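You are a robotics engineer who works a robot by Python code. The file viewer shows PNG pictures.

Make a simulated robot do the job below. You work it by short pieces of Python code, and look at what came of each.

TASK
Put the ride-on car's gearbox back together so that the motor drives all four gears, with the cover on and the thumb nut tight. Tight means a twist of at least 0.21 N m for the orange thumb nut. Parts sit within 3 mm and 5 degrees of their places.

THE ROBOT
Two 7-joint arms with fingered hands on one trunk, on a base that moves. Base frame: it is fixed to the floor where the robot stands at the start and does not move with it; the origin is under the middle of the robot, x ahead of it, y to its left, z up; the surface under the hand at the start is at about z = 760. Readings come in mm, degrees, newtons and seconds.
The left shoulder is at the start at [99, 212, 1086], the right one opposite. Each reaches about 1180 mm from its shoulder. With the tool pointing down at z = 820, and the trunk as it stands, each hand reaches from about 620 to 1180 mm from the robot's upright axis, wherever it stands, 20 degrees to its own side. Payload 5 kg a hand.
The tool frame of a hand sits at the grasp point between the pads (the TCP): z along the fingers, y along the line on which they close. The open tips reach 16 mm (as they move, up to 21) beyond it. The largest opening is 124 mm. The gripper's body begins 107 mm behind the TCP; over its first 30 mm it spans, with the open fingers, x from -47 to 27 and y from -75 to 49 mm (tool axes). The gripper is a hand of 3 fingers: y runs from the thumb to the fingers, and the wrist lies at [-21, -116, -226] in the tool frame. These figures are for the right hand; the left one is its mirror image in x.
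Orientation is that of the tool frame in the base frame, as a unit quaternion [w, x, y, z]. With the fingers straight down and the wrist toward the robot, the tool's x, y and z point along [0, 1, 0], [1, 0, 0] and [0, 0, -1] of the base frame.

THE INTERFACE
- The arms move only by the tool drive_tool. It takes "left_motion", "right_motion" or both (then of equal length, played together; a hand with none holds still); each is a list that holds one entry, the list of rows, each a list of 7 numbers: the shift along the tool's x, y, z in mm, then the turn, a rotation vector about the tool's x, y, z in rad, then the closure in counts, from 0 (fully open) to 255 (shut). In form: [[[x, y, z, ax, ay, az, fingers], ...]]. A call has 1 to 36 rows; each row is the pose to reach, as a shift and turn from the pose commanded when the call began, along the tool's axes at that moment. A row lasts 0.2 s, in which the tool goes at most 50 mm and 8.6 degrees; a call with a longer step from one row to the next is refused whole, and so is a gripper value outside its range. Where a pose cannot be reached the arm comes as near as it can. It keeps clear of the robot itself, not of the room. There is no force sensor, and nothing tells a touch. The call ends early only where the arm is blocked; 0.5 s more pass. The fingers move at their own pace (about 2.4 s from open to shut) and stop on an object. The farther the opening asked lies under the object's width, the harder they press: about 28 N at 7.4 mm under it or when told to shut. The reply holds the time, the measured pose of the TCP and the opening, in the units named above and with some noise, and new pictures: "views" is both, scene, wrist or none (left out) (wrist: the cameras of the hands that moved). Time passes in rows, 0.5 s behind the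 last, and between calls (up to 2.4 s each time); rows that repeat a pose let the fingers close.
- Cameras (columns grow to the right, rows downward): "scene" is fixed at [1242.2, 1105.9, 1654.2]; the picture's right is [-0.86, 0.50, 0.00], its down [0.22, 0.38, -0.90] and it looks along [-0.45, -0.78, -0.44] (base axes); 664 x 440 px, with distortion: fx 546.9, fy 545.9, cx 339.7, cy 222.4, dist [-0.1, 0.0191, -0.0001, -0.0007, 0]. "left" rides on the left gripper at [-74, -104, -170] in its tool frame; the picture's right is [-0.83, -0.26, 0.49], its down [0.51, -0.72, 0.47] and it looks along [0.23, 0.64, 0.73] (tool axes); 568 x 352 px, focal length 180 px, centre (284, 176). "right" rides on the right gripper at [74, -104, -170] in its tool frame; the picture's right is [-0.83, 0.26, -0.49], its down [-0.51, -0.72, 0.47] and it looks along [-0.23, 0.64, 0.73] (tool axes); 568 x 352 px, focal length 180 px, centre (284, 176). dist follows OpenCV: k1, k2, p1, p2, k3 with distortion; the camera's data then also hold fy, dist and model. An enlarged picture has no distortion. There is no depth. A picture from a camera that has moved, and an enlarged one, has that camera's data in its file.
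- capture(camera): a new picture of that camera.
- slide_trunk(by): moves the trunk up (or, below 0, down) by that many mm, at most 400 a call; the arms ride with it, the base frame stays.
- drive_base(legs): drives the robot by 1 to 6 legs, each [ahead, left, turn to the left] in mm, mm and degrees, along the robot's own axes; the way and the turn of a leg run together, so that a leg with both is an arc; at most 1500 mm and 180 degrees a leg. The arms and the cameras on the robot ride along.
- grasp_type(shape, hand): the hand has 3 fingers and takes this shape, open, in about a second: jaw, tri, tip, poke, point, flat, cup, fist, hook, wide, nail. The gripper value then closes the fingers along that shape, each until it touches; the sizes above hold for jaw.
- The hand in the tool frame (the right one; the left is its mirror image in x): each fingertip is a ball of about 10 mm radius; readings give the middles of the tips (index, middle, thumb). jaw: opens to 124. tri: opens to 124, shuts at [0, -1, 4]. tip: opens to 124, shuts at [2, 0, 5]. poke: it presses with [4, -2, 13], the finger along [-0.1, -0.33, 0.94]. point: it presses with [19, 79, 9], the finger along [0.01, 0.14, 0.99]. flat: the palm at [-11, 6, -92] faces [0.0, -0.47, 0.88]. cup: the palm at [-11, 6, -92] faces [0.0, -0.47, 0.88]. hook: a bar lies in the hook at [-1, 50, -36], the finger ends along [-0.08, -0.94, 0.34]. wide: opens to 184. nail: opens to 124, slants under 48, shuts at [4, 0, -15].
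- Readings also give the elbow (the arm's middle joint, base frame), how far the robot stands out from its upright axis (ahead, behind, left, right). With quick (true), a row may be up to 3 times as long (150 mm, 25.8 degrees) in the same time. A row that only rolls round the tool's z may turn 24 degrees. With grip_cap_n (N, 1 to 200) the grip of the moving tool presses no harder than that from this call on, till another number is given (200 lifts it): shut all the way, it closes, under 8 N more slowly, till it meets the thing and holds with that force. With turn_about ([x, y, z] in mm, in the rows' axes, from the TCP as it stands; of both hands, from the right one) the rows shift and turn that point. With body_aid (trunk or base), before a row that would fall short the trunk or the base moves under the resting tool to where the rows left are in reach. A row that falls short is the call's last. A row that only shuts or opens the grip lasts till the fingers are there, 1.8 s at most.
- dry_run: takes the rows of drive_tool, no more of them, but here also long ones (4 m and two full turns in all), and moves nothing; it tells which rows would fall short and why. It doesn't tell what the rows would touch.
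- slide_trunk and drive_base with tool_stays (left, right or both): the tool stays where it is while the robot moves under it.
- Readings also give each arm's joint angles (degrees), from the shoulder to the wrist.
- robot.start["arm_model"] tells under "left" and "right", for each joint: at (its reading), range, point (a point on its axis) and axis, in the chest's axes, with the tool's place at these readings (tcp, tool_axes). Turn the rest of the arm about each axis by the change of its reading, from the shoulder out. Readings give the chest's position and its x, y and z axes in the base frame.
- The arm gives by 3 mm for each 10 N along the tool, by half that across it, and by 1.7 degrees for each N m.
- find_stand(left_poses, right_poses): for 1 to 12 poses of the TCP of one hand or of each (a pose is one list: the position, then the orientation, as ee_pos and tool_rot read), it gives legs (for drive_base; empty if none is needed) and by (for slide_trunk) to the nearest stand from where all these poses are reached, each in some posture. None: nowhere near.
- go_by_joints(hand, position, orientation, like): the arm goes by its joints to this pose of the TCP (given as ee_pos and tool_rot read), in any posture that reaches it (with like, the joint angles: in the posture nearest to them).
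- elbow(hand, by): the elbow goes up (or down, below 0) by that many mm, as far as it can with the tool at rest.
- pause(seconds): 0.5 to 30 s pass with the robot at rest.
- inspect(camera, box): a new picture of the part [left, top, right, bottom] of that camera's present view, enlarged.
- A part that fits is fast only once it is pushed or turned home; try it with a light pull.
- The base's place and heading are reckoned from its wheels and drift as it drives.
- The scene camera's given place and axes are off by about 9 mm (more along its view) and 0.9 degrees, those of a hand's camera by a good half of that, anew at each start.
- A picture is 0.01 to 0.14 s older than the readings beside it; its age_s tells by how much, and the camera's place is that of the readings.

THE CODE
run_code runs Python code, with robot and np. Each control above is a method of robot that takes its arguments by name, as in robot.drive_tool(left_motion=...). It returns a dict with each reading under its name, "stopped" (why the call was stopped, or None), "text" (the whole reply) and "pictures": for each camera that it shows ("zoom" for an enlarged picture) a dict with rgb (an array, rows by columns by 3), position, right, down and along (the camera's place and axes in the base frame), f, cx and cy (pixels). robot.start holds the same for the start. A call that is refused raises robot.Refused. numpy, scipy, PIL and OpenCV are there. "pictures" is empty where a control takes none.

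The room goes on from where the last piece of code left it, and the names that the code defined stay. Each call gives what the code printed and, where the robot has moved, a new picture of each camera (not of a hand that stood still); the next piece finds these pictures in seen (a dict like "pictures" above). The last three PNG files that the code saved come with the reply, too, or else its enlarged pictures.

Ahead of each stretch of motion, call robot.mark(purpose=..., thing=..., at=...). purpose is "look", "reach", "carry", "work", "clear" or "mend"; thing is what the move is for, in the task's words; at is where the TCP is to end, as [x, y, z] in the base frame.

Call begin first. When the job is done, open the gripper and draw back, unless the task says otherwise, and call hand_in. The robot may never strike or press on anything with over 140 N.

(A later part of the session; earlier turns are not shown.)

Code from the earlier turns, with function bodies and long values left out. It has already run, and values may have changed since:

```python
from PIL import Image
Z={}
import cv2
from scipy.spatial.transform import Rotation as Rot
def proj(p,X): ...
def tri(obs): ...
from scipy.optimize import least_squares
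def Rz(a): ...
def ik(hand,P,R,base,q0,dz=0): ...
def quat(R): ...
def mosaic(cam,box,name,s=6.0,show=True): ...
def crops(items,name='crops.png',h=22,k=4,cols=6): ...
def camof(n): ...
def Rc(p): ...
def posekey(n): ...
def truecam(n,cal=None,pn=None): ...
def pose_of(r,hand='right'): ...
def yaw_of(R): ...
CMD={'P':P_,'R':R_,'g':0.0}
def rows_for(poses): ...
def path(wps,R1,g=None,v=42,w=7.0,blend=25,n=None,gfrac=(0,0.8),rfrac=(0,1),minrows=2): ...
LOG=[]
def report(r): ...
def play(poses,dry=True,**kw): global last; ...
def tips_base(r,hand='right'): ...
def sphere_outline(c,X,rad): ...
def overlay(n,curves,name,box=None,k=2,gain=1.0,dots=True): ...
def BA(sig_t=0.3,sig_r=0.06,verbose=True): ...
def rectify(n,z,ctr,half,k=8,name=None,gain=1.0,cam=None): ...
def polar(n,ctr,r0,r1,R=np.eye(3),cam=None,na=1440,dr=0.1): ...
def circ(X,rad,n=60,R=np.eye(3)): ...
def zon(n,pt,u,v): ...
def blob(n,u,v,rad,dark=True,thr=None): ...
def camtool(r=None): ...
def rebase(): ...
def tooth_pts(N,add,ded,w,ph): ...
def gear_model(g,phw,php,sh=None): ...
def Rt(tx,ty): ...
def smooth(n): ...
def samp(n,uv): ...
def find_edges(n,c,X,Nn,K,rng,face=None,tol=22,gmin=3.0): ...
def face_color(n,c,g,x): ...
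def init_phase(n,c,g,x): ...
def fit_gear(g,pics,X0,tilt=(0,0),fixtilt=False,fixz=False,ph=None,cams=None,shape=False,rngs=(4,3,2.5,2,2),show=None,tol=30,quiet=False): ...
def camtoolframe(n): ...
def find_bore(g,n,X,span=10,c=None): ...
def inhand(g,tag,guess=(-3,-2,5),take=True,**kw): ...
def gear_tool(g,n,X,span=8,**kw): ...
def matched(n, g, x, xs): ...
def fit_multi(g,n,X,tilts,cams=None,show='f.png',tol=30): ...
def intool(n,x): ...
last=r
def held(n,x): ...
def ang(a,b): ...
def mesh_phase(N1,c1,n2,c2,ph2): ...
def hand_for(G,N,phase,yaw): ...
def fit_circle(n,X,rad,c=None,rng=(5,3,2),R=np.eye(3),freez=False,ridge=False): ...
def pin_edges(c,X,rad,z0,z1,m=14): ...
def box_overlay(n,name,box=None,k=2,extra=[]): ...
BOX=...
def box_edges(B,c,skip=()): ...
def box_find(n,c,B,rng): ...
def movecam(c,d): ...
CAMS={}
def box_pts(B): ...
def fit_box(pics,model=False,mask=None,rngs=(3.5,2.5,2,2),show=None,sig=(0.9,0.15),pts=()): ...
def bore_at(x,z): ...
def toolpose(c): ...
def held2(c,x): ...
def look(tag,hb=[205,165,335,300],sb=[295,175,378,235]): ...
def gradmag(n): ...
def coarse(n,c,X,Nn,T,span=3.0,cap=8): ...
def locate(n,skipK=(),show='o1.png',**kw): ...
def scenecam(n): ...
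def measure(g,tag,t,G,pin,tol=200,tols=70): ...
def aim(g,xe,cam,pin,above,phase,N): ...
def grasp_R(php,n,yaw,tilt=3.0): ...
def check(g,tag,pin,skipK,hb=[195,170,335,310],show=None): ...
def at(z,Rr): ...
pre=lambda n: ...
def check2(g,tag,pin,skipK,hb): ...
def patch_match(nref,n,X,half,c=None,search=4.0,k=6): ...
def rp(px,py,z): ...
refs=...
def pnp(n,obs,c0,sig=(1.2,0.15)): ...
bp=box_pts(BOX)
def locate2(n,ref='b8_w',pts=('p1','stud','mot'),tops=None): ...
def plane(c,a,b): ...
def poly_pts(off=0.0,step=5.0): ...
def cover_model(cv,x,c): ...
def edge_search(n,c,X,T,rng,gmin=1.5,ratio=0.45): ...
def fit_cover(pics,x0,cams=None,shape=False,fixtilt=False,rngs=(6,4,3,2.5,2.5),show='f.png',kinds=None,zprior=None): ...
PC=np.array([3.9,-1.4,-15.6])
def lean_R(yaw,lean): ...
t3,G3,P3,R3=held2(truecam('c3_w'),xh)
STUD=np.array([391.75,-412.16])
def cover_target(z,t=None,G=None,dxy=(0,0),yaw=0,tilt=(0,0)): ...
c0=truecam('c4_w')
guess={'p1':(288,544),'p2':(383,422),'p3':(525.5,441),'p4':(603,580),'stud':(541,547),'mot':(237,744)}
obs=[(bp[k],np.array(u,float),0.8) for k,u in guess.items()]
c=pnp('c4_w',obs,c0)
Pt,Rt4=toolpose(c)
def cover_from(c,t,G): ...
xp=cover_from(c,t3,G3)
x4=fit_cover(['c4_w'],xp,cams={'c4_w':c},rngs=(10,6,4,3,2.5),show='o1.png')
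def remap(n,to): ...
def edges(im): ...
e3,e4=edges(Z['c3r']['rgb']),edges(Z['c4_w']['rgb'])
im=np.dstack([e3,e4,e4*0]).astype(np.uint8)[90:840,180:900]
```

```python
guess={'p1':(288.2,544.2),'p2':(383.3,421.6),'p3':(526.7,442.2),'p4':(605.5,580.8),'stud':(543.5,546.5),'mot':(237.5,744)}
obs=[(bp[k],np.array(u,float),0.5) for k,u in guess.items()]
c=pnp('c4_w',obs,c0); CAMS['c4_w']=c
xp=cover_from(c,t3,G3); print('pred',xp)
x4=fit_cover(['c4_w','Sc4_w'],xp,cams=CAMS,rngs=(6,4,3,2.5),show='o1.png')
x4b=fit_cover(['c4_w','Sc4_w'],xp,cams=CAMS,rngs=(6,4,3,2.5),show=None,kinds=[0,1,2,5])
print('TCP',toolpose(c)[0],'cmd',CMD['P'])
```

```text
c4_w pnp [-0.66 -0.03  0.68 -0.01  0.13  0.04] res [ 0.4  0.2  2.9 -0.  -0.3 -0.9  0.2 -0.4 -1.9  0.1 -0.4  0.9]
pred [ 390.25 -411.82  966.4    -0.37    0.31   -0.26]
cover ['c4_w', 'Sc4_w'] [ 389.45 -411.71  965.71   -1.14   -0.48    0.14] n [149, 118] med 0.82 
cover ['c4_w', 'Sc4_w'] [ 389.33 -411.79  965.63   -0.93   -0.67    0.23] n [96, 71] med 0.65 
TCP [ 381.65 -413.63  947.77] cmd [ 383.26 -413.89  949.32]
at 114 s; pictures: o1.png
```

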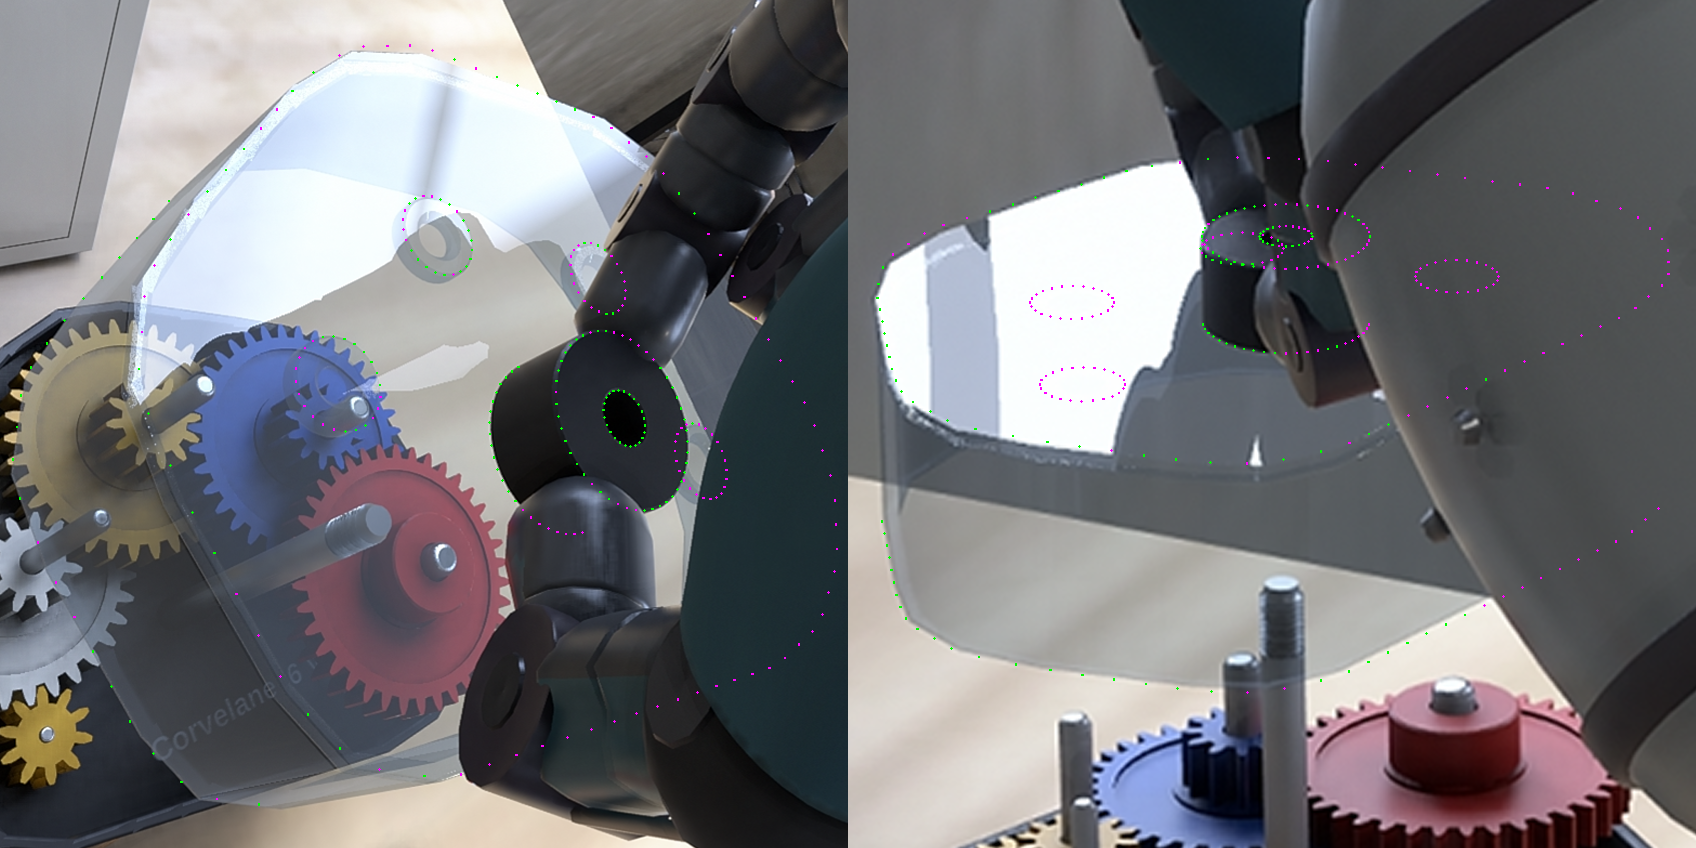

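```python
def cover_goto(xm,z,gain=0.8,tg=0.7,dxy=(0,0)):
    """commanded pose that brings the measured cover pose xm onto the stud axis at knob-top height z"""
    Rm=Rt(*xm[3:5])@Rz(xm[5]); D=Rot.from_rotvec(-tg*Rot.from_matrix(Rm).as_rotvec()).as_matrix()
    R=D@CMD['R']; K=CMD['P']+CMD['R']@t3
    K2=K+np.r_[gain*(STUD+dxy-xm[:2]),z-xm[2]]
    return K2-R@t3,R
xm=np.array([389.6,-411.7,965.8,-0.85,-0.2,0.0])
P,R=cover_goto(xm,926,gain=0.9,tg=0.9)
ps=path([P],R,v=12,w=3)
Pe,Re=cover_goto(xm,887,gain=0.9,tg=0.9)
print(robot.dry_run(right_motion=[rows_for(ps+path([Pe],Re,v=12)[-3:])])['text'])
q,err,mar,elb=ik('right',Pe,Re,(-149,354,0),np.array([94.0, 12.1, 46.7, 96.9, -78.3, -100.6, 11.2])); print(q,err,mar,elb)
robot.mark(purpose='carry',thing='gearbox cover',at=[float(v) for v in Pe])
r=play(ps,dry=False)
look('c5',hb=[190,130,345,300],sb=[295,160,378,235])
```

```text
every row is in reach
right fingertips at the last pose, as now bent (base frame): [[387.0, -434.0, 883.0], [389.0, -407.0, 941.0], [400.0, -392.0, 883.0]]
[ 99.26   2.53  61.78  97.07 -85.75 -84.2   12.88] 0.010487192769222855 25.527872562197814 [382.89  89.63 886.37]
t 115.5 stopped None P [ 384.6 -412.6  906.9] yaw -107.37 dP [-0.53  1.45 -2.62] dR [-0.23  0.33 -0.44] gap 22.7 tips [[5.0, 20.3, -14.1], [-12.4, -2.4, -71.5], [3.2, -24.0, -16.8]] q [91.4, 11.0, 48.8, 96.7, -76.7, -99.4, 13.3] elbow [344.8, 25.3, 837.4] chest [-65.6, 354.7, 1098.2]
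at 116 s; pictures: scene, right, c5_w.png, Sc5_w.png
```

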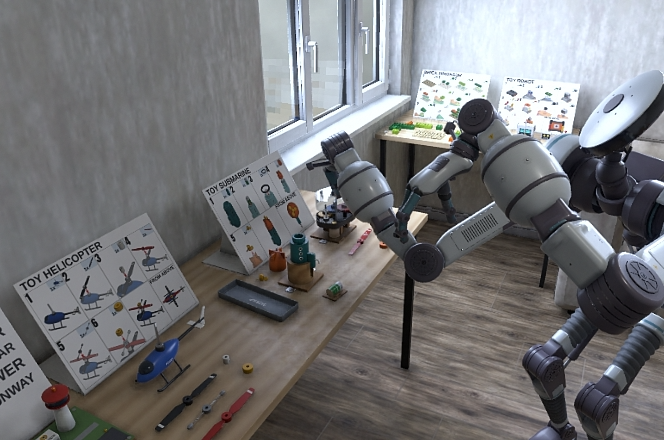

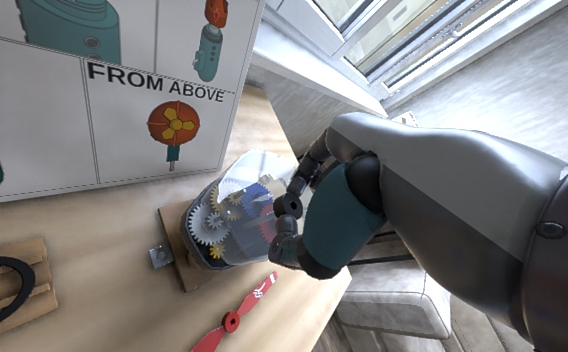

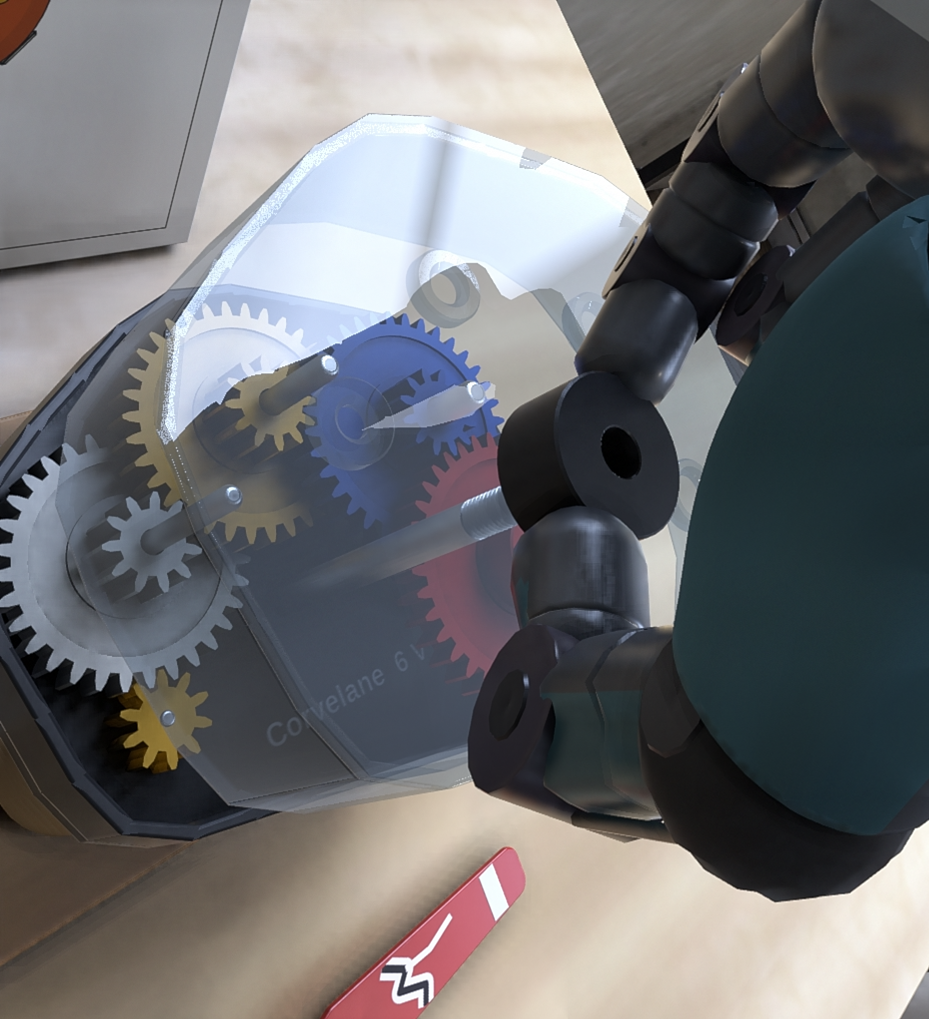

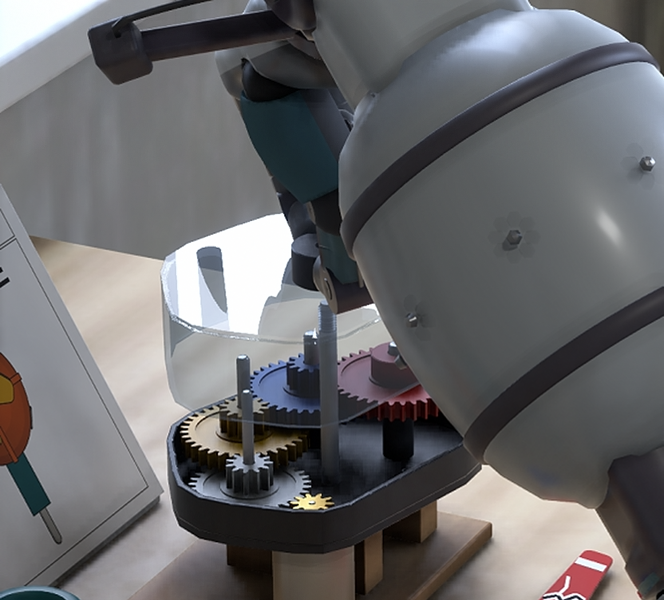

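```python
scenecam('Sc5_w'); c0=truecam('c5_w')
obs=[]
for k in ('p1','p2','p3','mot'):
    u,sc,d=patch_match('c4_w','c5_w',bp[k],{'mot':5}.get(k,2.8),c=c0,search=3.0,k=8); print(k,u,round(sc,2),d[:2])
    if sc>0.6: obs.append((bp[k],u,.5))
for kk,(X,h) in refs.items():
    u,sc,d=patch_match('b8_w','c5_w',X,h,c=c0); print(kk,u,round(sc,2),d[:2])
    if sc>0.6: obs.append((X+[0.1,-0.03,0],u,.7))
c=pnp('c5_w',obs,c0); CAMS['c5_w']=c
crops([('c5_w',k,*proj(c,bp[k])) for k in ('p1','p2','p3','mot')],h=24,k=8,cols=4)
xp=cover_from(c,t3,G3); print('pred',xp)
x5=fit_cover(['c5_w','Sc5_w'],xp,cams=CAMS,rngs=(6,4,3,2.5),show='o1.png')
x5b=fit_cover(['c5_w','Sc5_w'],xp,cams=CAMS,rngs=(6,4,3,2.5),show=None,kinds=[0,1,2,5])
print('TCP',toolpose(c)[0],'cmd',CMD['P'])
```

```text
p1 [233.91 494.4 ] 0.96 [2.3  0.47]
p2 [330.42 363.71] 0.93 [2.31 0.73]
p3 [476.4  391.73] 0.81 [2.57 0.88]
mot [167.69 717.96] 0.8 [2.29 0.32]
Corv [294.   725.53] 0.78 [2.56 0.13]
lane [363.03 684.54] 0.96 [2.67 0.11]
6V [409.48 656.28] 0.81 [2.74 0.1 ]
c5_w pnp [-1.47 -0.29  1.14  0.07  0.07 -0.02] res [ 0.5  0.7 -0.3 -0.3 -0.3 -1.   0.3 -1.  -0.1  0.4 -0.1  0.8 -0.1  1.1]
pred [ 391.84 -413.69  927.23    0.65    0.62   -0.41]
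cover ['c5_w', 'Sc5_w'] [ 391.32 -413.38  926.77   -0.04    0.17   -0.14] n [154, 122] med 0.88 
cover ['c5_w', 'Sc5_w'] [ 390.98 -413.64  926.52    0.21   -0.24    0.07] n [97, 74] med 0.63 
TCP [ 383.13 -415.14  908.62] cmd [ 385.13 -414.05  909.52]
at 116 s; pictures: crops.png, o1.png
```

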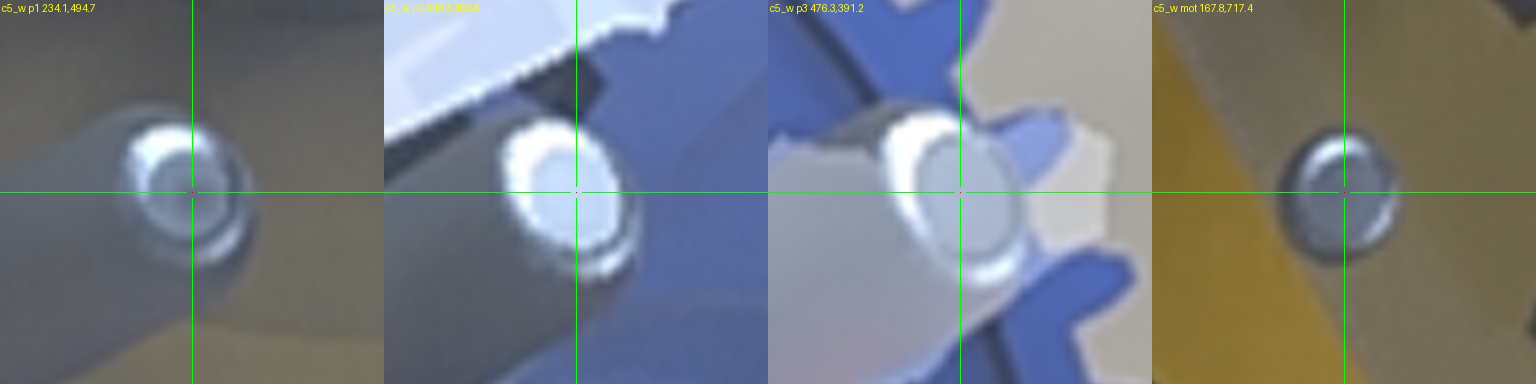

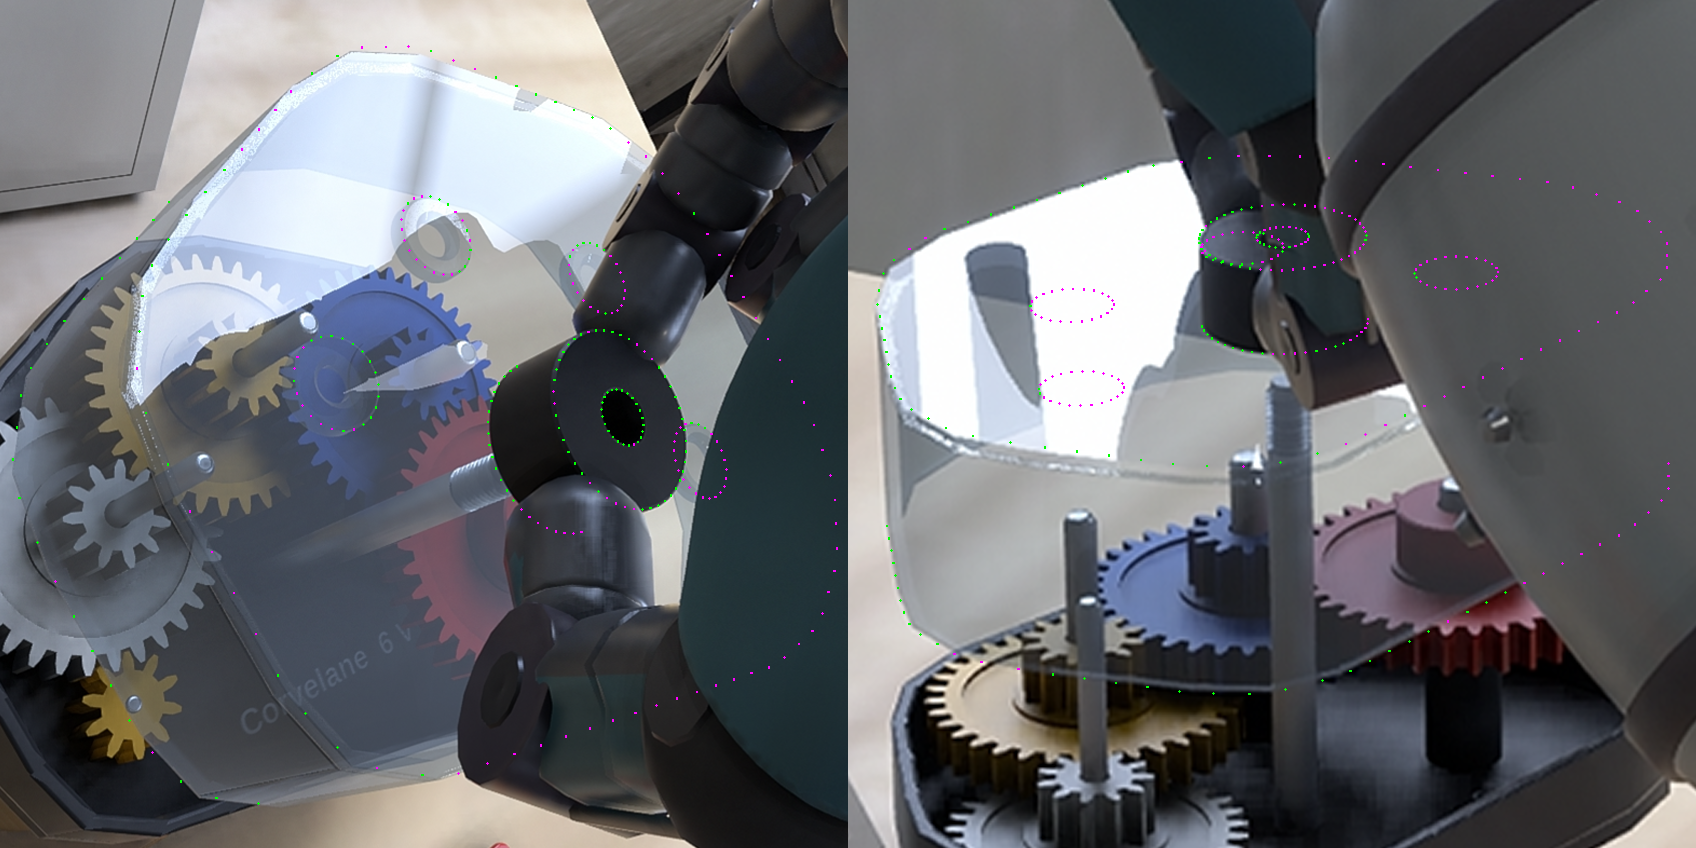

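```python
xm=np.array([391.3,-413.45,926.75,0.1,0.1,-0.1])
P1,R=cover_goto(xm,923,gain=0.8,tg=0.5); P2,_=cover_goto(xm,903,gain=0.8,tg=0.5)
ps=[(P1,R,255)]+[(P1+(P2-P1)*t,R,255) for t in (0.15,0.35,0.6,0.85,1.0)]
r=play(ps,dry=False)
look('c6',hb=[190,130,345,300],sb=[295,160,378,235])
```

```text
t 117.3 stopped None P [ 386.3 -411.7  883.7] yaw -107.37 dP [ 0.79  1.34 -2.06] dR [-0.18  0.38 -0.49] gap 22.7 tips [[5.0, 20.3, -14.1], [-12.4, -2.4, -71.5], [3.2, -24.0, -16.8]] q [89.6, 10.0, 49.9, 96.9, -75.7, -98.3, 14.8] elbow [336.2, 34.7, 829.7] chest [-65.7, 354.6, 1098.2]
at 117 s; pictures: scene, right, c6_w.png, Sc6_w.png
```

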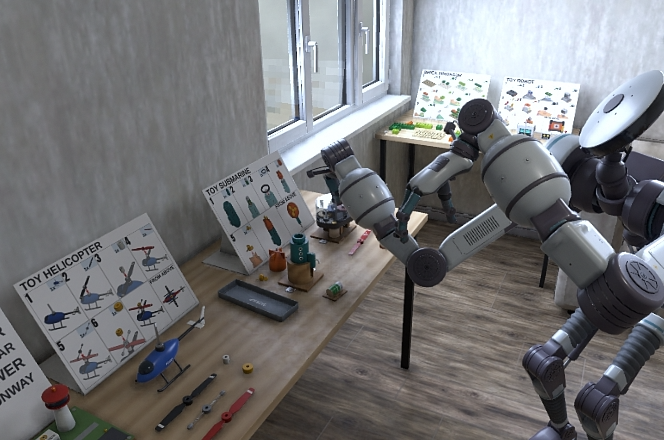

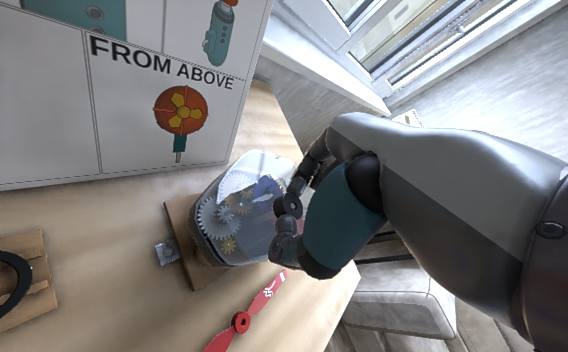

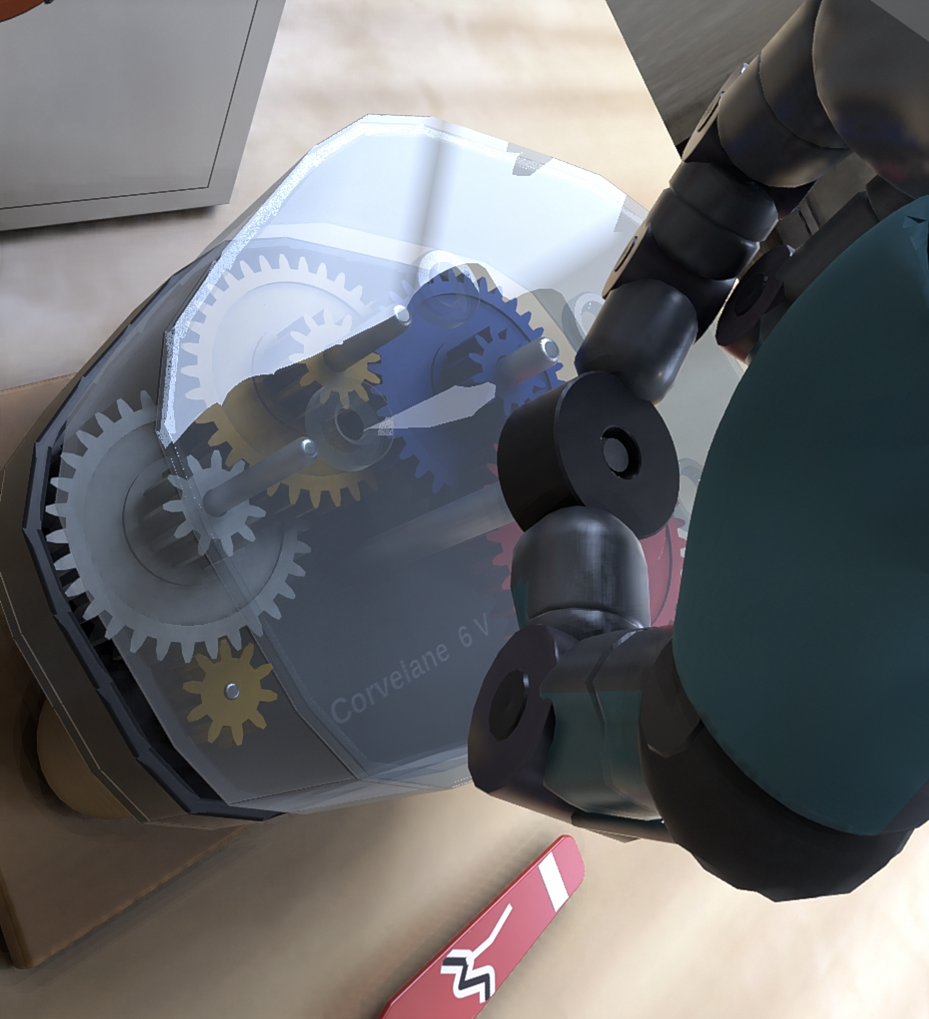

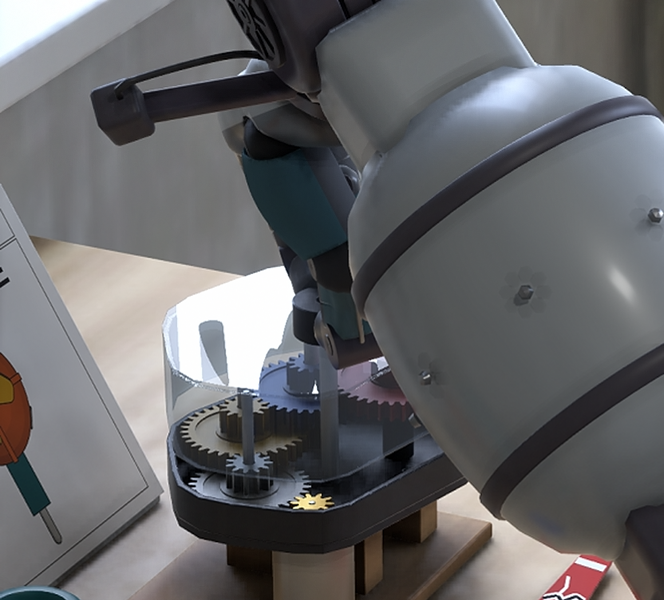

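```python
def locate3(n,ref,pts=('p1','p2','p3','mot')):
    scenecam('S'+n); c0=truecam(n); obs=[]
    for k in pts:
        u,sc,d=patch_match(ref,n,bp[k],{'mot':5}.get(k,2.8),c=c0,search=3.5,k=8); print(k,round(sc,2),d[:2],end='; ')
        if sc>0.65: obs.append((bp[k],u,.5))
    for kk,(X,h) in refs.items():
        u,sc,d=patch_match('b8_w',n,X,h,c=c0); print(kk,round(sc,2),d[:2],end='; ')
        if sc>0.65: obs.append((X+[0.1,-0.03,0],u,.7))
    print(); CAMS[n]=pnp(n,obs,c0); return CAMS[n]
c=locate3('c6_w','c5_w')
xp=cover_from(c,t3,G3); print('pred',xp)
x6=fit_cover(['c6_w','Sc6_w'],xp,cams=CAMS,rngs=(6,4,3,2.5),show=None)
print('TCP',toolpose(c)[0],'cmd',CMD['P'])
# lines from each pin straight up, over the picture
cur=[proj(c,np.c_[np.tile(bp[k][:2],(30,1)),np.linspace(867.5,890,30)]) for k in ('p1','p2','p3','p4')]
cur+=[np.vstack([proj(c,circ(np.r_[bp[k][:2],x6[2]-19.2],7.4,24)) for k in ('p1','p2','p3','p4')])]
overlay('c6_w',cur,'o1.png',box=[260,230,720,540],k=3)
```

```text
p1 0.93 [1.76 0.84]; p2 0.71 [1.64 0.81]; p3 0.72 [1.68 0.88]; mot 0.92 [1.84 0.86]; Corv 0.92 [1.88 0.76]; lane 0.96 [1.88 0.69]; 6V 0.63 [1.89 0.62]; 
c6_w pnp [-1.67 -0.97 -0.03  0.06  0.04  0.03] res [ 0.3  0.1 -0.5 -0.1 -0.1 -0.2  0.5 -0.4 -0.2  0.3 -0.2  0.8]
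pred [ 392.77 -412.06  902.57    0.67    0.59   -0.44]
cover ['c6_w', 'Sc6_w'] [ 392.49 -411.66  902.19    0.07    0.47   -0.12] n [148, 121] med 0.87 
TCP [ 384.07 -413.5   883.95] cmd [ 385.51 -413.04  885.76]
at 117 s; pictures: o1.png
```

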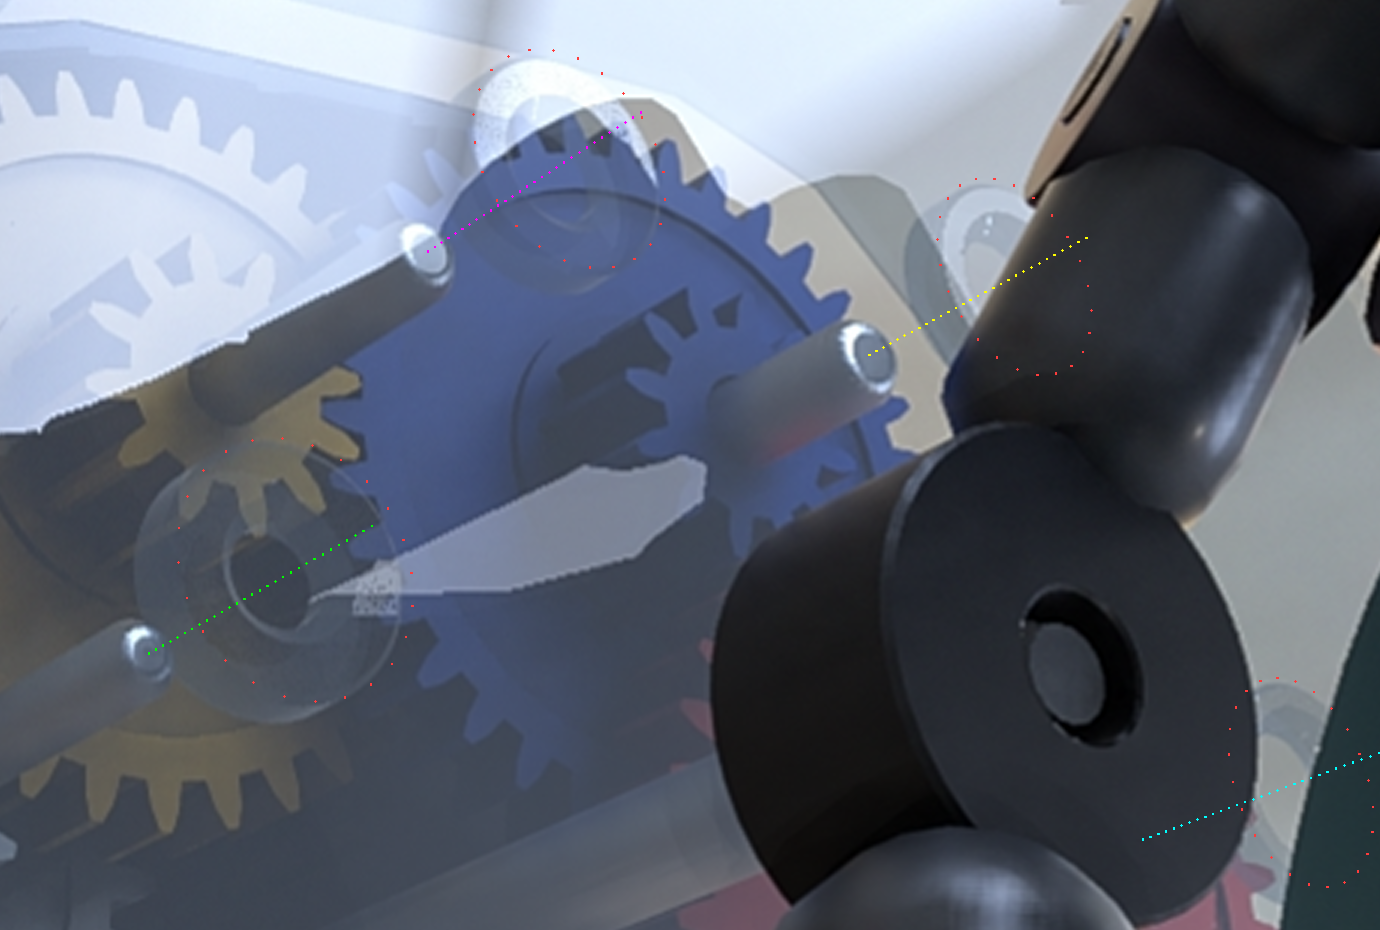

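```python
xm=np.array([392.55,-411.8,902.3,0.2,0.4,-0.15])
P0=CMD['P'].copy(); P2,R=cover_goto(xm,887.3,gain=0.7,tg=0.4)
ps=[(np.r_[P2[:2],P0[2]+(P2[2]-P0[2])*t],R,255) for t in (0.15,0.4,0.65,0.85,1.0)]
r=play(ps,dry=False)
look('c7',hb=[180,130,345,300],sb=[295,160,378,235])
c=locate3('c7_w','c6_w',pts=('mot',))
xp=cover_from(c,t3,G3); print('pred',xp)
x7=fit_cover(['c7_w','Sc7_w'],xp,cams=CAMS,rngs=(6,4,3,2.5),show=None)
```

```text
t 118.7 stopped None P [ 386.4 -412.6  869.2] yaw -106.77 dP [ 1.4   0.73 -1.54] dR [-0.33  0.1   0.08] gap 22.6 tips [[5.0, 20.3, -14.1], [-12.4, -2.4, -71.5], [3.2, -24.0, -16.8]] q [88.4, 9.4, 50.7, 97.4, -74.4, -97.2, 15.3] elbow [334.3, 39.8, 817.1] chest [-65.6, 355.0, 1098.2]
mot 0.89 [2.24 1.18]; Corv 0.96 [2.3  1.09]; lane 0.52 [2.32 0.97]; 6V 0.27 [2.27 0.97]; 
c7_w pnp [-1.87 -0.98  0.31 -0.04  0.04 -0.02] res [ 0.4 -0.2 -0.5  0.3]
pred [ 392.42 -412.45  889.03    0.35    0.24    0.15]
cover ['c7_w', 'Sc7_w'] [ 392.23 -412.11  888.52   -0.65    0.5     0.55] n [142, 110] med 0.84
at 119 s; pictures: scene, right, c7_w.png, Sc7_w.png
```

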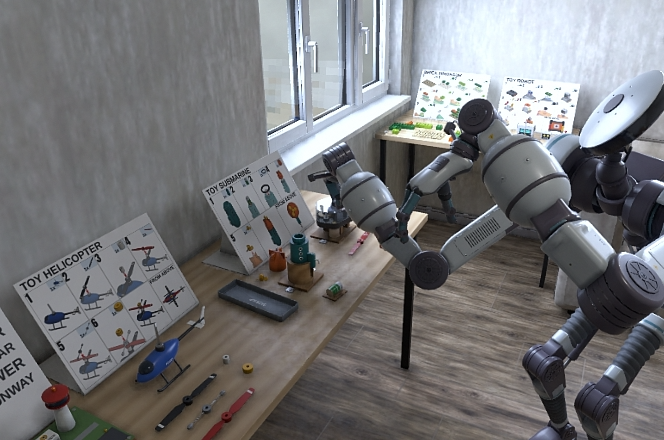

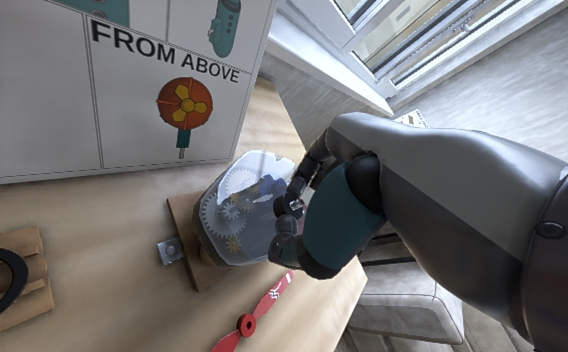

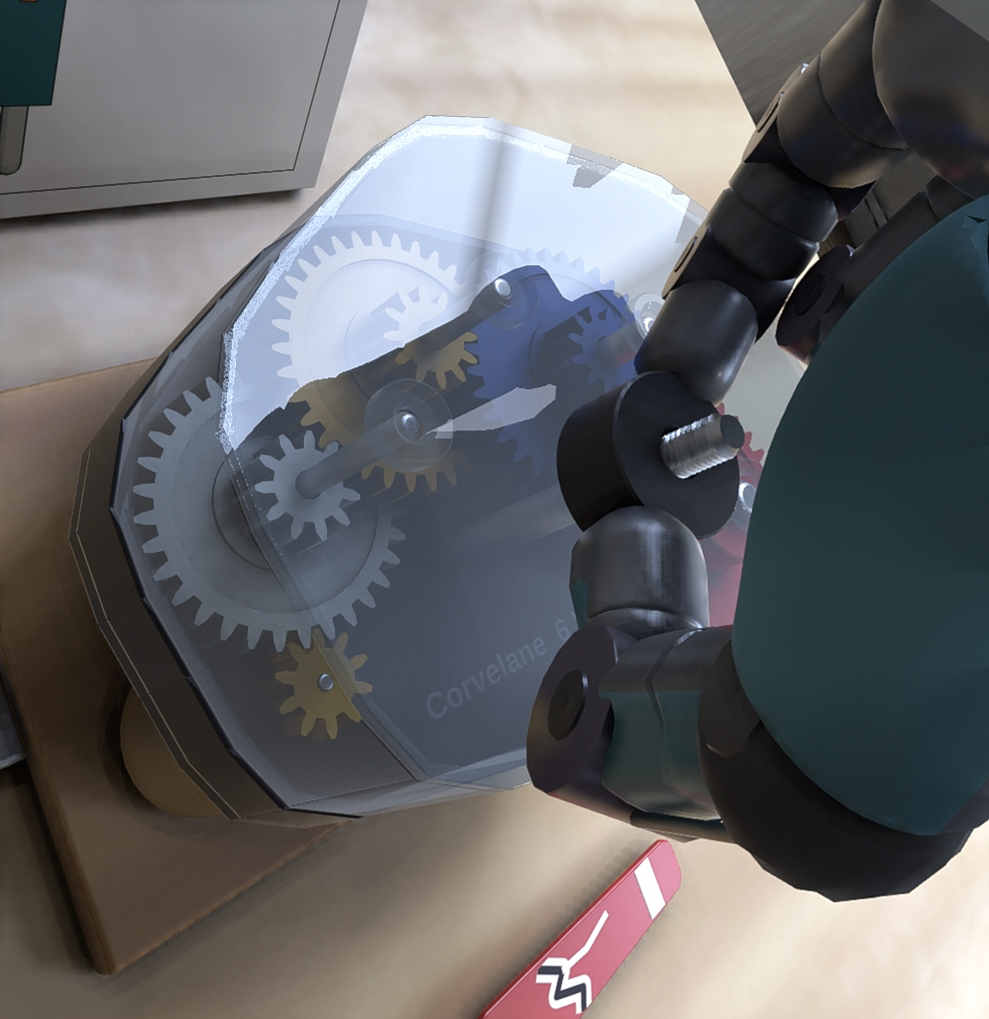

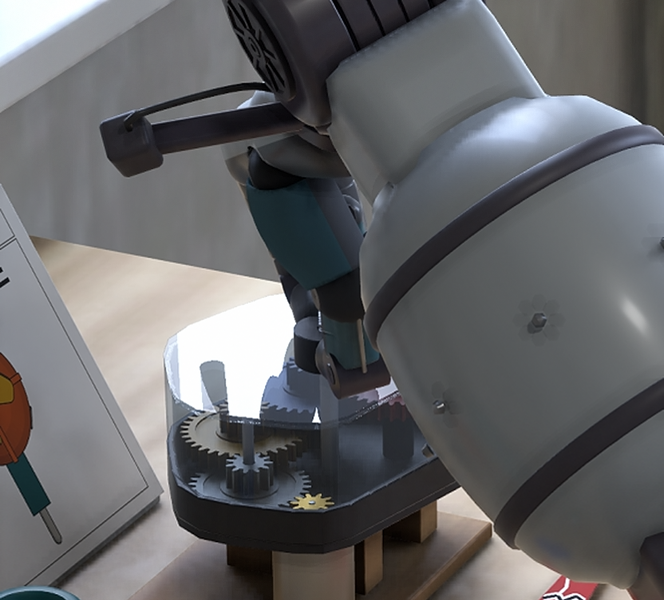

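```python
NUT=np.array([305.5,-239.7,773.8]); q=np.array([88.4, 9.4, 50.7, 97.4, -74.4, -97.2, 15.3])
def pc_pose(X,yaw): R=grasp_R(0,0,yaw); return np.array(X)-R@PC,R
qq=q.copy()
for yaw in (-100,-70,-40,-10,20,50,80):
    P,R=pc_pose(NUT+[0,0,-2],yaw); qq,err,mar,elb=ik('right',P,R,(-149,354,0),qq); print('nut',yaw,qq.round(),round(err,1),round(mar),elb.round())
qq=q.copy()
for yaw in (-100,-70,-40,-10,20,50,80,110,140,170):
    P,R=pc_pose(np.r_[STUD,905],yaw); qq,err,mar,elb=ik('right',P,R,(-149,354,0),qq); print('stud',yaw,qq.round(),round(err,1),round(mar),elb.round())
qq=q.copy()
for yaw in (-130,-160,-190,-220):
    P,R=pc_pose(np.r_[STUD,905],yaw); qq,err,mar,elb=ik('right',P,R,(-149,354,0),qq); print('stud',yaw,qq.round(),round(err,1),round(mar),elb.round())
for cm,r_ in LOG[::4]: print(np.round(cm['P']),round(yaw_of(cm['R'])),np.round(r_['right_joints']) if 'right_joints' in r_ else [k for k in r_ if 'joint' in k], np.round(r_.get('right_elbow',[0])))
```

```text
nut -100 [ 65. -10.  49. 131. -57. -98.  17.] 0.0 13 [198. 201. 680.]
nut -70 [  59.   -6.   53.  136.  -30. -100.   -6.] 0.0 8 [158. 164. 655.]
nut -40 [  49.    5.   55.  135.    3. -108.  -16.] 0.0 7 [ 79.  74. 630.]
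nut -10 [ 23.  28.  52. 129.  48. -96.  -8.] 0.0 15 [-123. -104.  682.]
nut 20 [  3.  45.  52. 120.  79. -78. -26.] 0.0 24 [-204. -217.  809.]
nut 50 [-10.  60.  52. 110. 104. -75. -56.] 0.0 34 [-191. -286.  923.]
nut 80 [-12.  71.  47. 102. 117. -85. -83.] 0.0 30 [-132. -318.  979.]
stud -100 [ 98.   2.  61. 106. -70. -84.   6.] 0.0 25 [377.  92. 874.]
stud -70 [109.   0.  73. 111. -56. -78. -35.] 0.0 23 [410. 104. 956.]
stud -40 [125.   5.  86. 109. -51. -83. -75.] 0.0 28 [ 424.   67. 1076.]
stud -10 [ 138.   13.   95.  101.  -61.  -91. -106.] 0.0 24 [ 400.    1. 1176.]
stud 20 [ 146.   21.  101.   89.  -78.  -97. -128.] 0.0 18 [ 362.  -59. 1227.]
stud 50 [ 151.   27.  108.   76.  -98. -102. -146.] 0.0 13 [ 328. -104. 1249.]
stud 80 [ 153.   31.  115.   65. -118. -107. -163.] 0.0 8 [ 311. -129. 1251.]
stud 110 [ 164.   38.  138.   59. -157. -101. -172.] 0.0 0 [ 253. -171. 1287.]
stud 140 [ 156.   38.  144.   48. -164. -111. -172.] 82.6 0 [ 279. -171. 1242.]
stud 170 [ 148.   36.  144.   41. -164. -115. -172.] 178.3 0 [ 310. -153. 1203.]
stud -130 [104.   1.  64.  96. -95. -85.  38.] 0.0 24 [399.  99. 924.]
stud -160 [ 117.    3.   77.   83. -118.  -91.   71.] 0.0 24 [ 422.   81. 1021.]
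stud -190 [ 127.   10.   88.   71. -129. -103.  104.] 0.0 12 [ 414.   21. 1095.]
stud -220 [ 135.   19.   99.   61. -130. -114.  137.] 0.0 1 [ 386.  -48. 1150.]
[700.   3. 850.] -20 ['left_joint angles', 'right_joint angles', "right joints allow a turn about the tool's z of"] [ 247. -196. 1255.]
[696.   3. 781.] -20 ['left_joint angles', 'right_joint angles', "right joints allow a turn about the tool's z of"] [ 265. -192. 1235.]
[696.   3. 816.] -20 ['left_joint angles', 'right_joint angles', "right joints allow a turn about the tool's z of"] [ 251. -192. 1253.]
[ 433. -418.  916.] -44 ['left_joint angles', 'right_joint angles', "right joints allow a turn about the tool's z of"] [ -38. -329. 1014.]
[ 433. -418.  834.] -44 ['left_joint angles', 'right_joint angles', "right joints allow a turn about the tool's z of"] [ -52. -323.  978.]
[ 194. -484.  765.] -35 ['left_joint angles', 'right_joint angles', "right joints allow a turn about the tool's z of"] [-189. -165.  745.]
[ 419. -450.  864.] -19 ['left_joint angles', 'right_joint angles', "right joints allow a turn about the tool's z of"] [ -80. -294.  888.]
[ 502. -194.  763.] -34 ['left_joint angles', 'right_joint angles', "right joints allow a turn about the tool's z of"] [ -21. -314.  941.]
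[ 381. -456.  873.] -19 ['left_joint angles', 'right_joint angles', "right joints allow a turn about the tool's z of"] [-101. -279.  868.]
[ 291. -565.  791.] -32 ['left_joint angles', 'right_joint angles', "right joints allow a turn about the tool's z of"] [-131. -251.  826.]
[ 355. -426.  906.] -12 ['left_joint angles', 'right_joint angles', "right joints allow a turn about the tool's z of"] [-110. -281.  870.]
[ 355. -426.  918.] -12 ['left_joint angles', 'right_joint angles', "right joints allow a turn about the tool's z of"] [-108. -284.  876.]
[ 375. -711.  818.] 10 ['left_joint angles', 'right_joint angles', "right joints allow a turn about the tool's z of"] [  19. -328. 1025.]
[ 385. -413.  871.] -107 ['left_joint angles', 'right_joint angles', "right joints allow a turn about the tool's z of"] [334.  40. 817.]
at 119 s; pictures: none, as the robot has not moved
```

```python
print(last["right joints allow a turn about the tool's z of"])
for cm,r_ in LOG[-22:]: print(np.round(cm['P']),round(yaw_of(cm['R'])),np.round(r_['right_joint angles']), np.round(r_.get('right_elbow',[0])), r_["right joints allow a turn about the tool's z of"])
qq=np.array([3.,45,52,120,79,-78,-26])
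for yaw in (20,50,80,110,140,170,140,110,80,50,20,-10,-40,-70,-100,-130,-160):
    P,R=pc_pose(np.r_[STUD,900],yaw); qq,err,mar,elb=ik('right',P,R,(-149,354,0),qq); print('stud',yaw,qq.round(),round(err,1),round(mar),elb.round())
```

```text
[130.0, -220.0]
[ 381. -456.  893.] -19 [ 18.  60.  54. 100.  61. -84.   1.] [ -93. -287.  878.] [100.0, -170.0]
[ 381. -456.  873.] -19 [ 18.  59.  53. 100.  60. -82.  -0.] [-101. -279.  868.] [190.0, -90.0]
[ 381. -456.  865.] -19 [ 18.  58.  53.  99.  60. -82.  -0.] [ -98. -281.  864.] [190.0, -90.0]
[ 381. -456.  840.] -18 [ 18.  57.  52.  99.  60. -80.  -2.] [-102. -273.  854.] [190.0, -120.0]
[ 381. -457.  889.] -18 [ 19.  60.  54.  99.  62. -83.  -1.] [ -91. -283.  876.] [190.0, -170.0]
[ 291. -565.  791.] -32 [ 16.  52.  61.  90.  53. -78.  -5.] [-131. -251.  826.] [90.0, -120.0]
[ 290. -564.  763.] -32 [ 15.  50.  60.  90.  52. -76.  -6.] [-134. -239.  813.] [90.0, -130.0]
[ 290. -563.  762.] -32 [ 15.  50.  60.  90.  52. -76.  -6.] [-132. -242.  810.] [90.0, -130.0]
[ 290. -563.  778.] -32 [ 15.  50.  60.  90.  53. -77.  -6.] [-128. -245.  820.] [90.0, -120.0]
[ 355. -426.  906.] -12 [ 16.  58.  59. 104.  66. -87.  -4.] [-110. -281.  870.] [100.0, -170.0]
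[ 355. -426.  872.] -12 [ 15.  56.  57. 103.  66. -85.  -6.] [-114. -273.  852.] [110.0, -170.0]
[ 355. -425.  864.] -12 [ 15.  56.  57. 103.  65. -84.  -6.] [-119. -267.  851.] [110.0, -170.0]
[ 355. -426.  848.] -12 [ 15.  54.  56. 103.  64. -83.  -7.] [-122. -264.  845.] [120.0, -170.0]
[ 355. -426.  918.] -12 [ 16.  59.  59. 103.  67. -89.  -4.] [-108. -284.  876.] [90.0, -170.0]
[ 374. -710.  834.] 10 [ 61.  81.  -5.  34. 102. -69. -74.] [  17. -329. 1032.] [0.0, 0.0]
[ 375. -711.  801.] 10 [ 58.  79.  -3.  33. 102. -67. -76.] [  20. -326. 1019.] [0.0, 0.0]
[ 375. -711.  802.] 10 [ 58.  79.  -3.  33. 102. -67. -76.] [  20. -327. 1016.] [0.0, 0.0]
[ 375. -711.  818.] 10 [ 59.  80.  -3.  33. 102. -68. -75.] [  19. -328. 1025.] [0.0, 0.0]
[ 383. -414.  949.] -107 [  94.   12.   47.   97.  -78. -101.   11.] [355.  17. 860.] [130.0, -220.0]
[ 385. -414.  910.] -107 [ 91.  11.  49.  97. -77. -99.  13.] [345.  25. 837.] [130.0, -220.0]
[ 386. -413.  886.] -107 [ 90.  10.  50.  97. -76. -98.  15.] [336.  35. 830.] [130.0, -220.0]
[ 385. -413.  871.] -107 [ 88.   9.  51.  97. -74. -97.  15.] [334.  40. 817.] [130.0, -220.0]
stud 20 [  1.  71.  57.  89.  97. -77. -36.] 0.0 38 [-108. -319.  969.]
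stud 50 [  2.  80.  48.  76. 116. -87. -69.] 0.0 28 [ -62. -334. 1027.]
stud 80 [   4.   94.   29.   65.  133.  -97. -101.] 0.0 18 [   3. -334. 1112.]
stud 110 [  -9.  105.   29.   59.  137. -108. -131.] 0.0 7 [  70. -316. 1161.]
stud 140 [  -8.  112.   20.   61.  131. -113. -159.] 0.0 2 [ 110. -296. 1200.]
stud 170 [  -5.  108.   26.   75.  109. -115. -172.] 21.5 0 [  83. -307. 1190.]
stud 140 [  -8.  112.   20.   61.  131. -113. -159.] 0.0 2 [ 110. -296. 1200.]
stud 110 [  -9.  105.   29.   59.  137. -108. -131.] 0.0 7 [  70. -316. 1161.]
stud 80 [   4.   94.   29.   65.  133.  -97. -101.] 0.0 18 [   3. -334. 1112.]
stud 50 [  5.  79.  46.  76. 115. -87. -68.] 0.0 28 [ -60. -333. 1021.]
stud 20 [ -3.  71.  59.  89.  98. -75. -37.] 0.0 40 [-112. -321.  980.]
stud -10 [ -6.  67.  62. 101.  76. -70.   0.] 0.0 43 [-142. -311.  960.]
stud -40 [-10.  69.  62. 109.  55. -76.  39.] 0.0 35 [-143. -315.  975.]
stud -70 [-15.  76.  62. 111.  46. -91.  74.] 0.0 24 [-109. -329. 1018.]
stud -100 [ -15.   85.   56.  106.   49. -108.  103.] 0.0 7 [ -49. -337. 1062.]
stud -130 [  20.  108.    2.   96.   79. -104.  137.] 0.0 11 [  25. -313. 1217.]
stud -160 [  6. 127.  -7.  83. 113. -94. 154.] 0.0 18 [ 124. -244. 1312.]
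at 119 s; pictures: none, as the robot has not moved
```

```python
P0,R0=CMD['P'].copy(),CMD['R'].copy()
rel=[(P0+[0,0,0.8],R0,172),(P0+[0,0,1.5],R0,172)]
sv=dict(CMD); CMD.update(P=rel[-1][0],g=172)
YN=30
Pn,Rn=pc_pose([NUT[0],NUT[1],799],YN)
up=np.r_[P0[:2],925]
ps=path([up,(330,-300,915),Pn+[0,0,45],Pn],Rn,g=168,v=26,w=7.5,blend=30,rfrac=(0.12,0.9))
CMD.update(sv)
ps=rel+ps; print(len(ps))
for P,R,g in ps: print(np.round(P), round(yaw_of(R),1),round(g))
d=robot.dry_run(right_motion=[rows_for(ps)]); print(d['text'])
```

```text
28
[ 385. -413.  872.] -106.8 172
[ 385. -413.  872.] -106.8 172
[ 385. -413.  877.] -106.8 172
[ 385. -413.  886.] -106.8 172
[ 385. -413.  899.] -106.8 172
[ 384. -411.  912.] -105.4 171
[ 380. -402.  921.] -98.2 171
[ 374. -391.  923.] -91.0 171
[ 369. -379.  922.] -83.7 171
[ 363. -368.  921.] -76.5 171
[ 357. -356.  920.] -69.2 170
[ 352. -345.  919.] -62.0 170
[ 346. -333.  918.] -54.7 170
[ 340. -321.  917.] -47.4 170
[ 335. -310.  913.] -40.2 170
[ 330. -300.  907.] -32.9 169
[ 327. -290.  899.] -25.7 169
[ 324. -283.  889.] -18.4 169
[ 321. -276.  879.] -11.1 169
[ 319. -269.  868.] -3.9 168
[ 316. -261.  858.] 3.4 168
[ 314. -255.  847.] 10.6 168
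[ 312. -249.  835.] 17.8 168
[ 310. -244.  823.] 25.1 168
[ 309. -242.  811.] 30.0 168
[ 309. -242.  798.] 30.0 168
[ 309. -242.  788.] 30.0 168
[ 309. -242.  783.] 30.0 168
every row is in reach
right fingertips at the last pose, as now bent (base frame): [[324.0, -227.0, 797.0], [311.0, -256.0, 852.0], [287.0, -250.0, 797.0]]
at 119 s; pictures: scene
```

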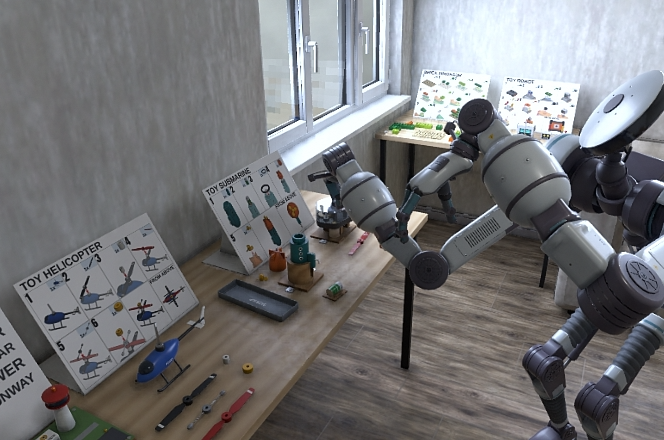

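```python
P0,R0=CMD['P'].copy(),CMD['R'].copy()
robot.mark(purpose='clear',thing='gearbox cover',at=[float(P0[0]),float(P0[1]),908.0])
r=play([(P0,R0,172)]+[(P0+[0,0,dz],R0,172) for dz in (3,10,22,37)],dry=False)
print(r['right_ee_pos'])
if not r['stopped']:
    ps=path([(378,-398,925),(330,-300,915),Pn+[0,0,45],Pn],Rn,g=168,v=26,w=7.5,blend=30,rfrac=(0.0,0.9))
    d=robot.dry_run(right_motion=[rows_for(ps)]); print(len(ps),d['text'][:200])
    if 'every row is in reach' in d['text']:
        robot.mark(purpose='reach',thing='orange thumb nut',at=[float(v) for v in pc_pose([NUT[0],NUT[1],772],YN)[0]])
        r=play(ps,dry=False)
        look('n1',hb=[215,150,345,280],sb=[345,205,415,265])
```

```text
t 121.0 stopped None P [ 384.7 -412.2  905.2] yaw -106.77 dP [-0.3   1.13 -2.54] dR [-0.33  0.1   0.08] gap 40.8 tips [[4.4, 30.8, -13.9], [-12.0, -4.1, -56.9], [2.8, -30.4, -16.1]] q [91.0, 10.8, 48.9, 97.3, -76.0, -99.0, 13.1] elbow [345.8, 26.6, 837.1] chest [-65.8, 354.8, 1098.2]
[384.7, -412.2, 905.2]
23 every row is in reach
right fingertips at the last pose, as now bent (base frame): [[334.0, -223.0, 797.0], [311.0, -256.0, 838.0], [281.0, -254.0, 796.0]]
t 126.6 stopped None P [ 309.4 -240.6  782.4] yaw 29.84 dP [ 0.03  1.37 -1.09] dR [-0.    0.15 -0.16] gap 41.2 tips [[4.4, 30.8, -13.9], [-12.0, -4.1, -56.9], [2.8, -31.9, -15.9]] q [133.7, 8.0, 106.1, 117.3, -72.0, -107.5, -154.2] elbow [412.7, 42.8, 1143.6] chest [-67.4, 355.7, 1102.6]
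at 127 s; pictures: scene, right, n1_w.png, Sn1_w.png
```

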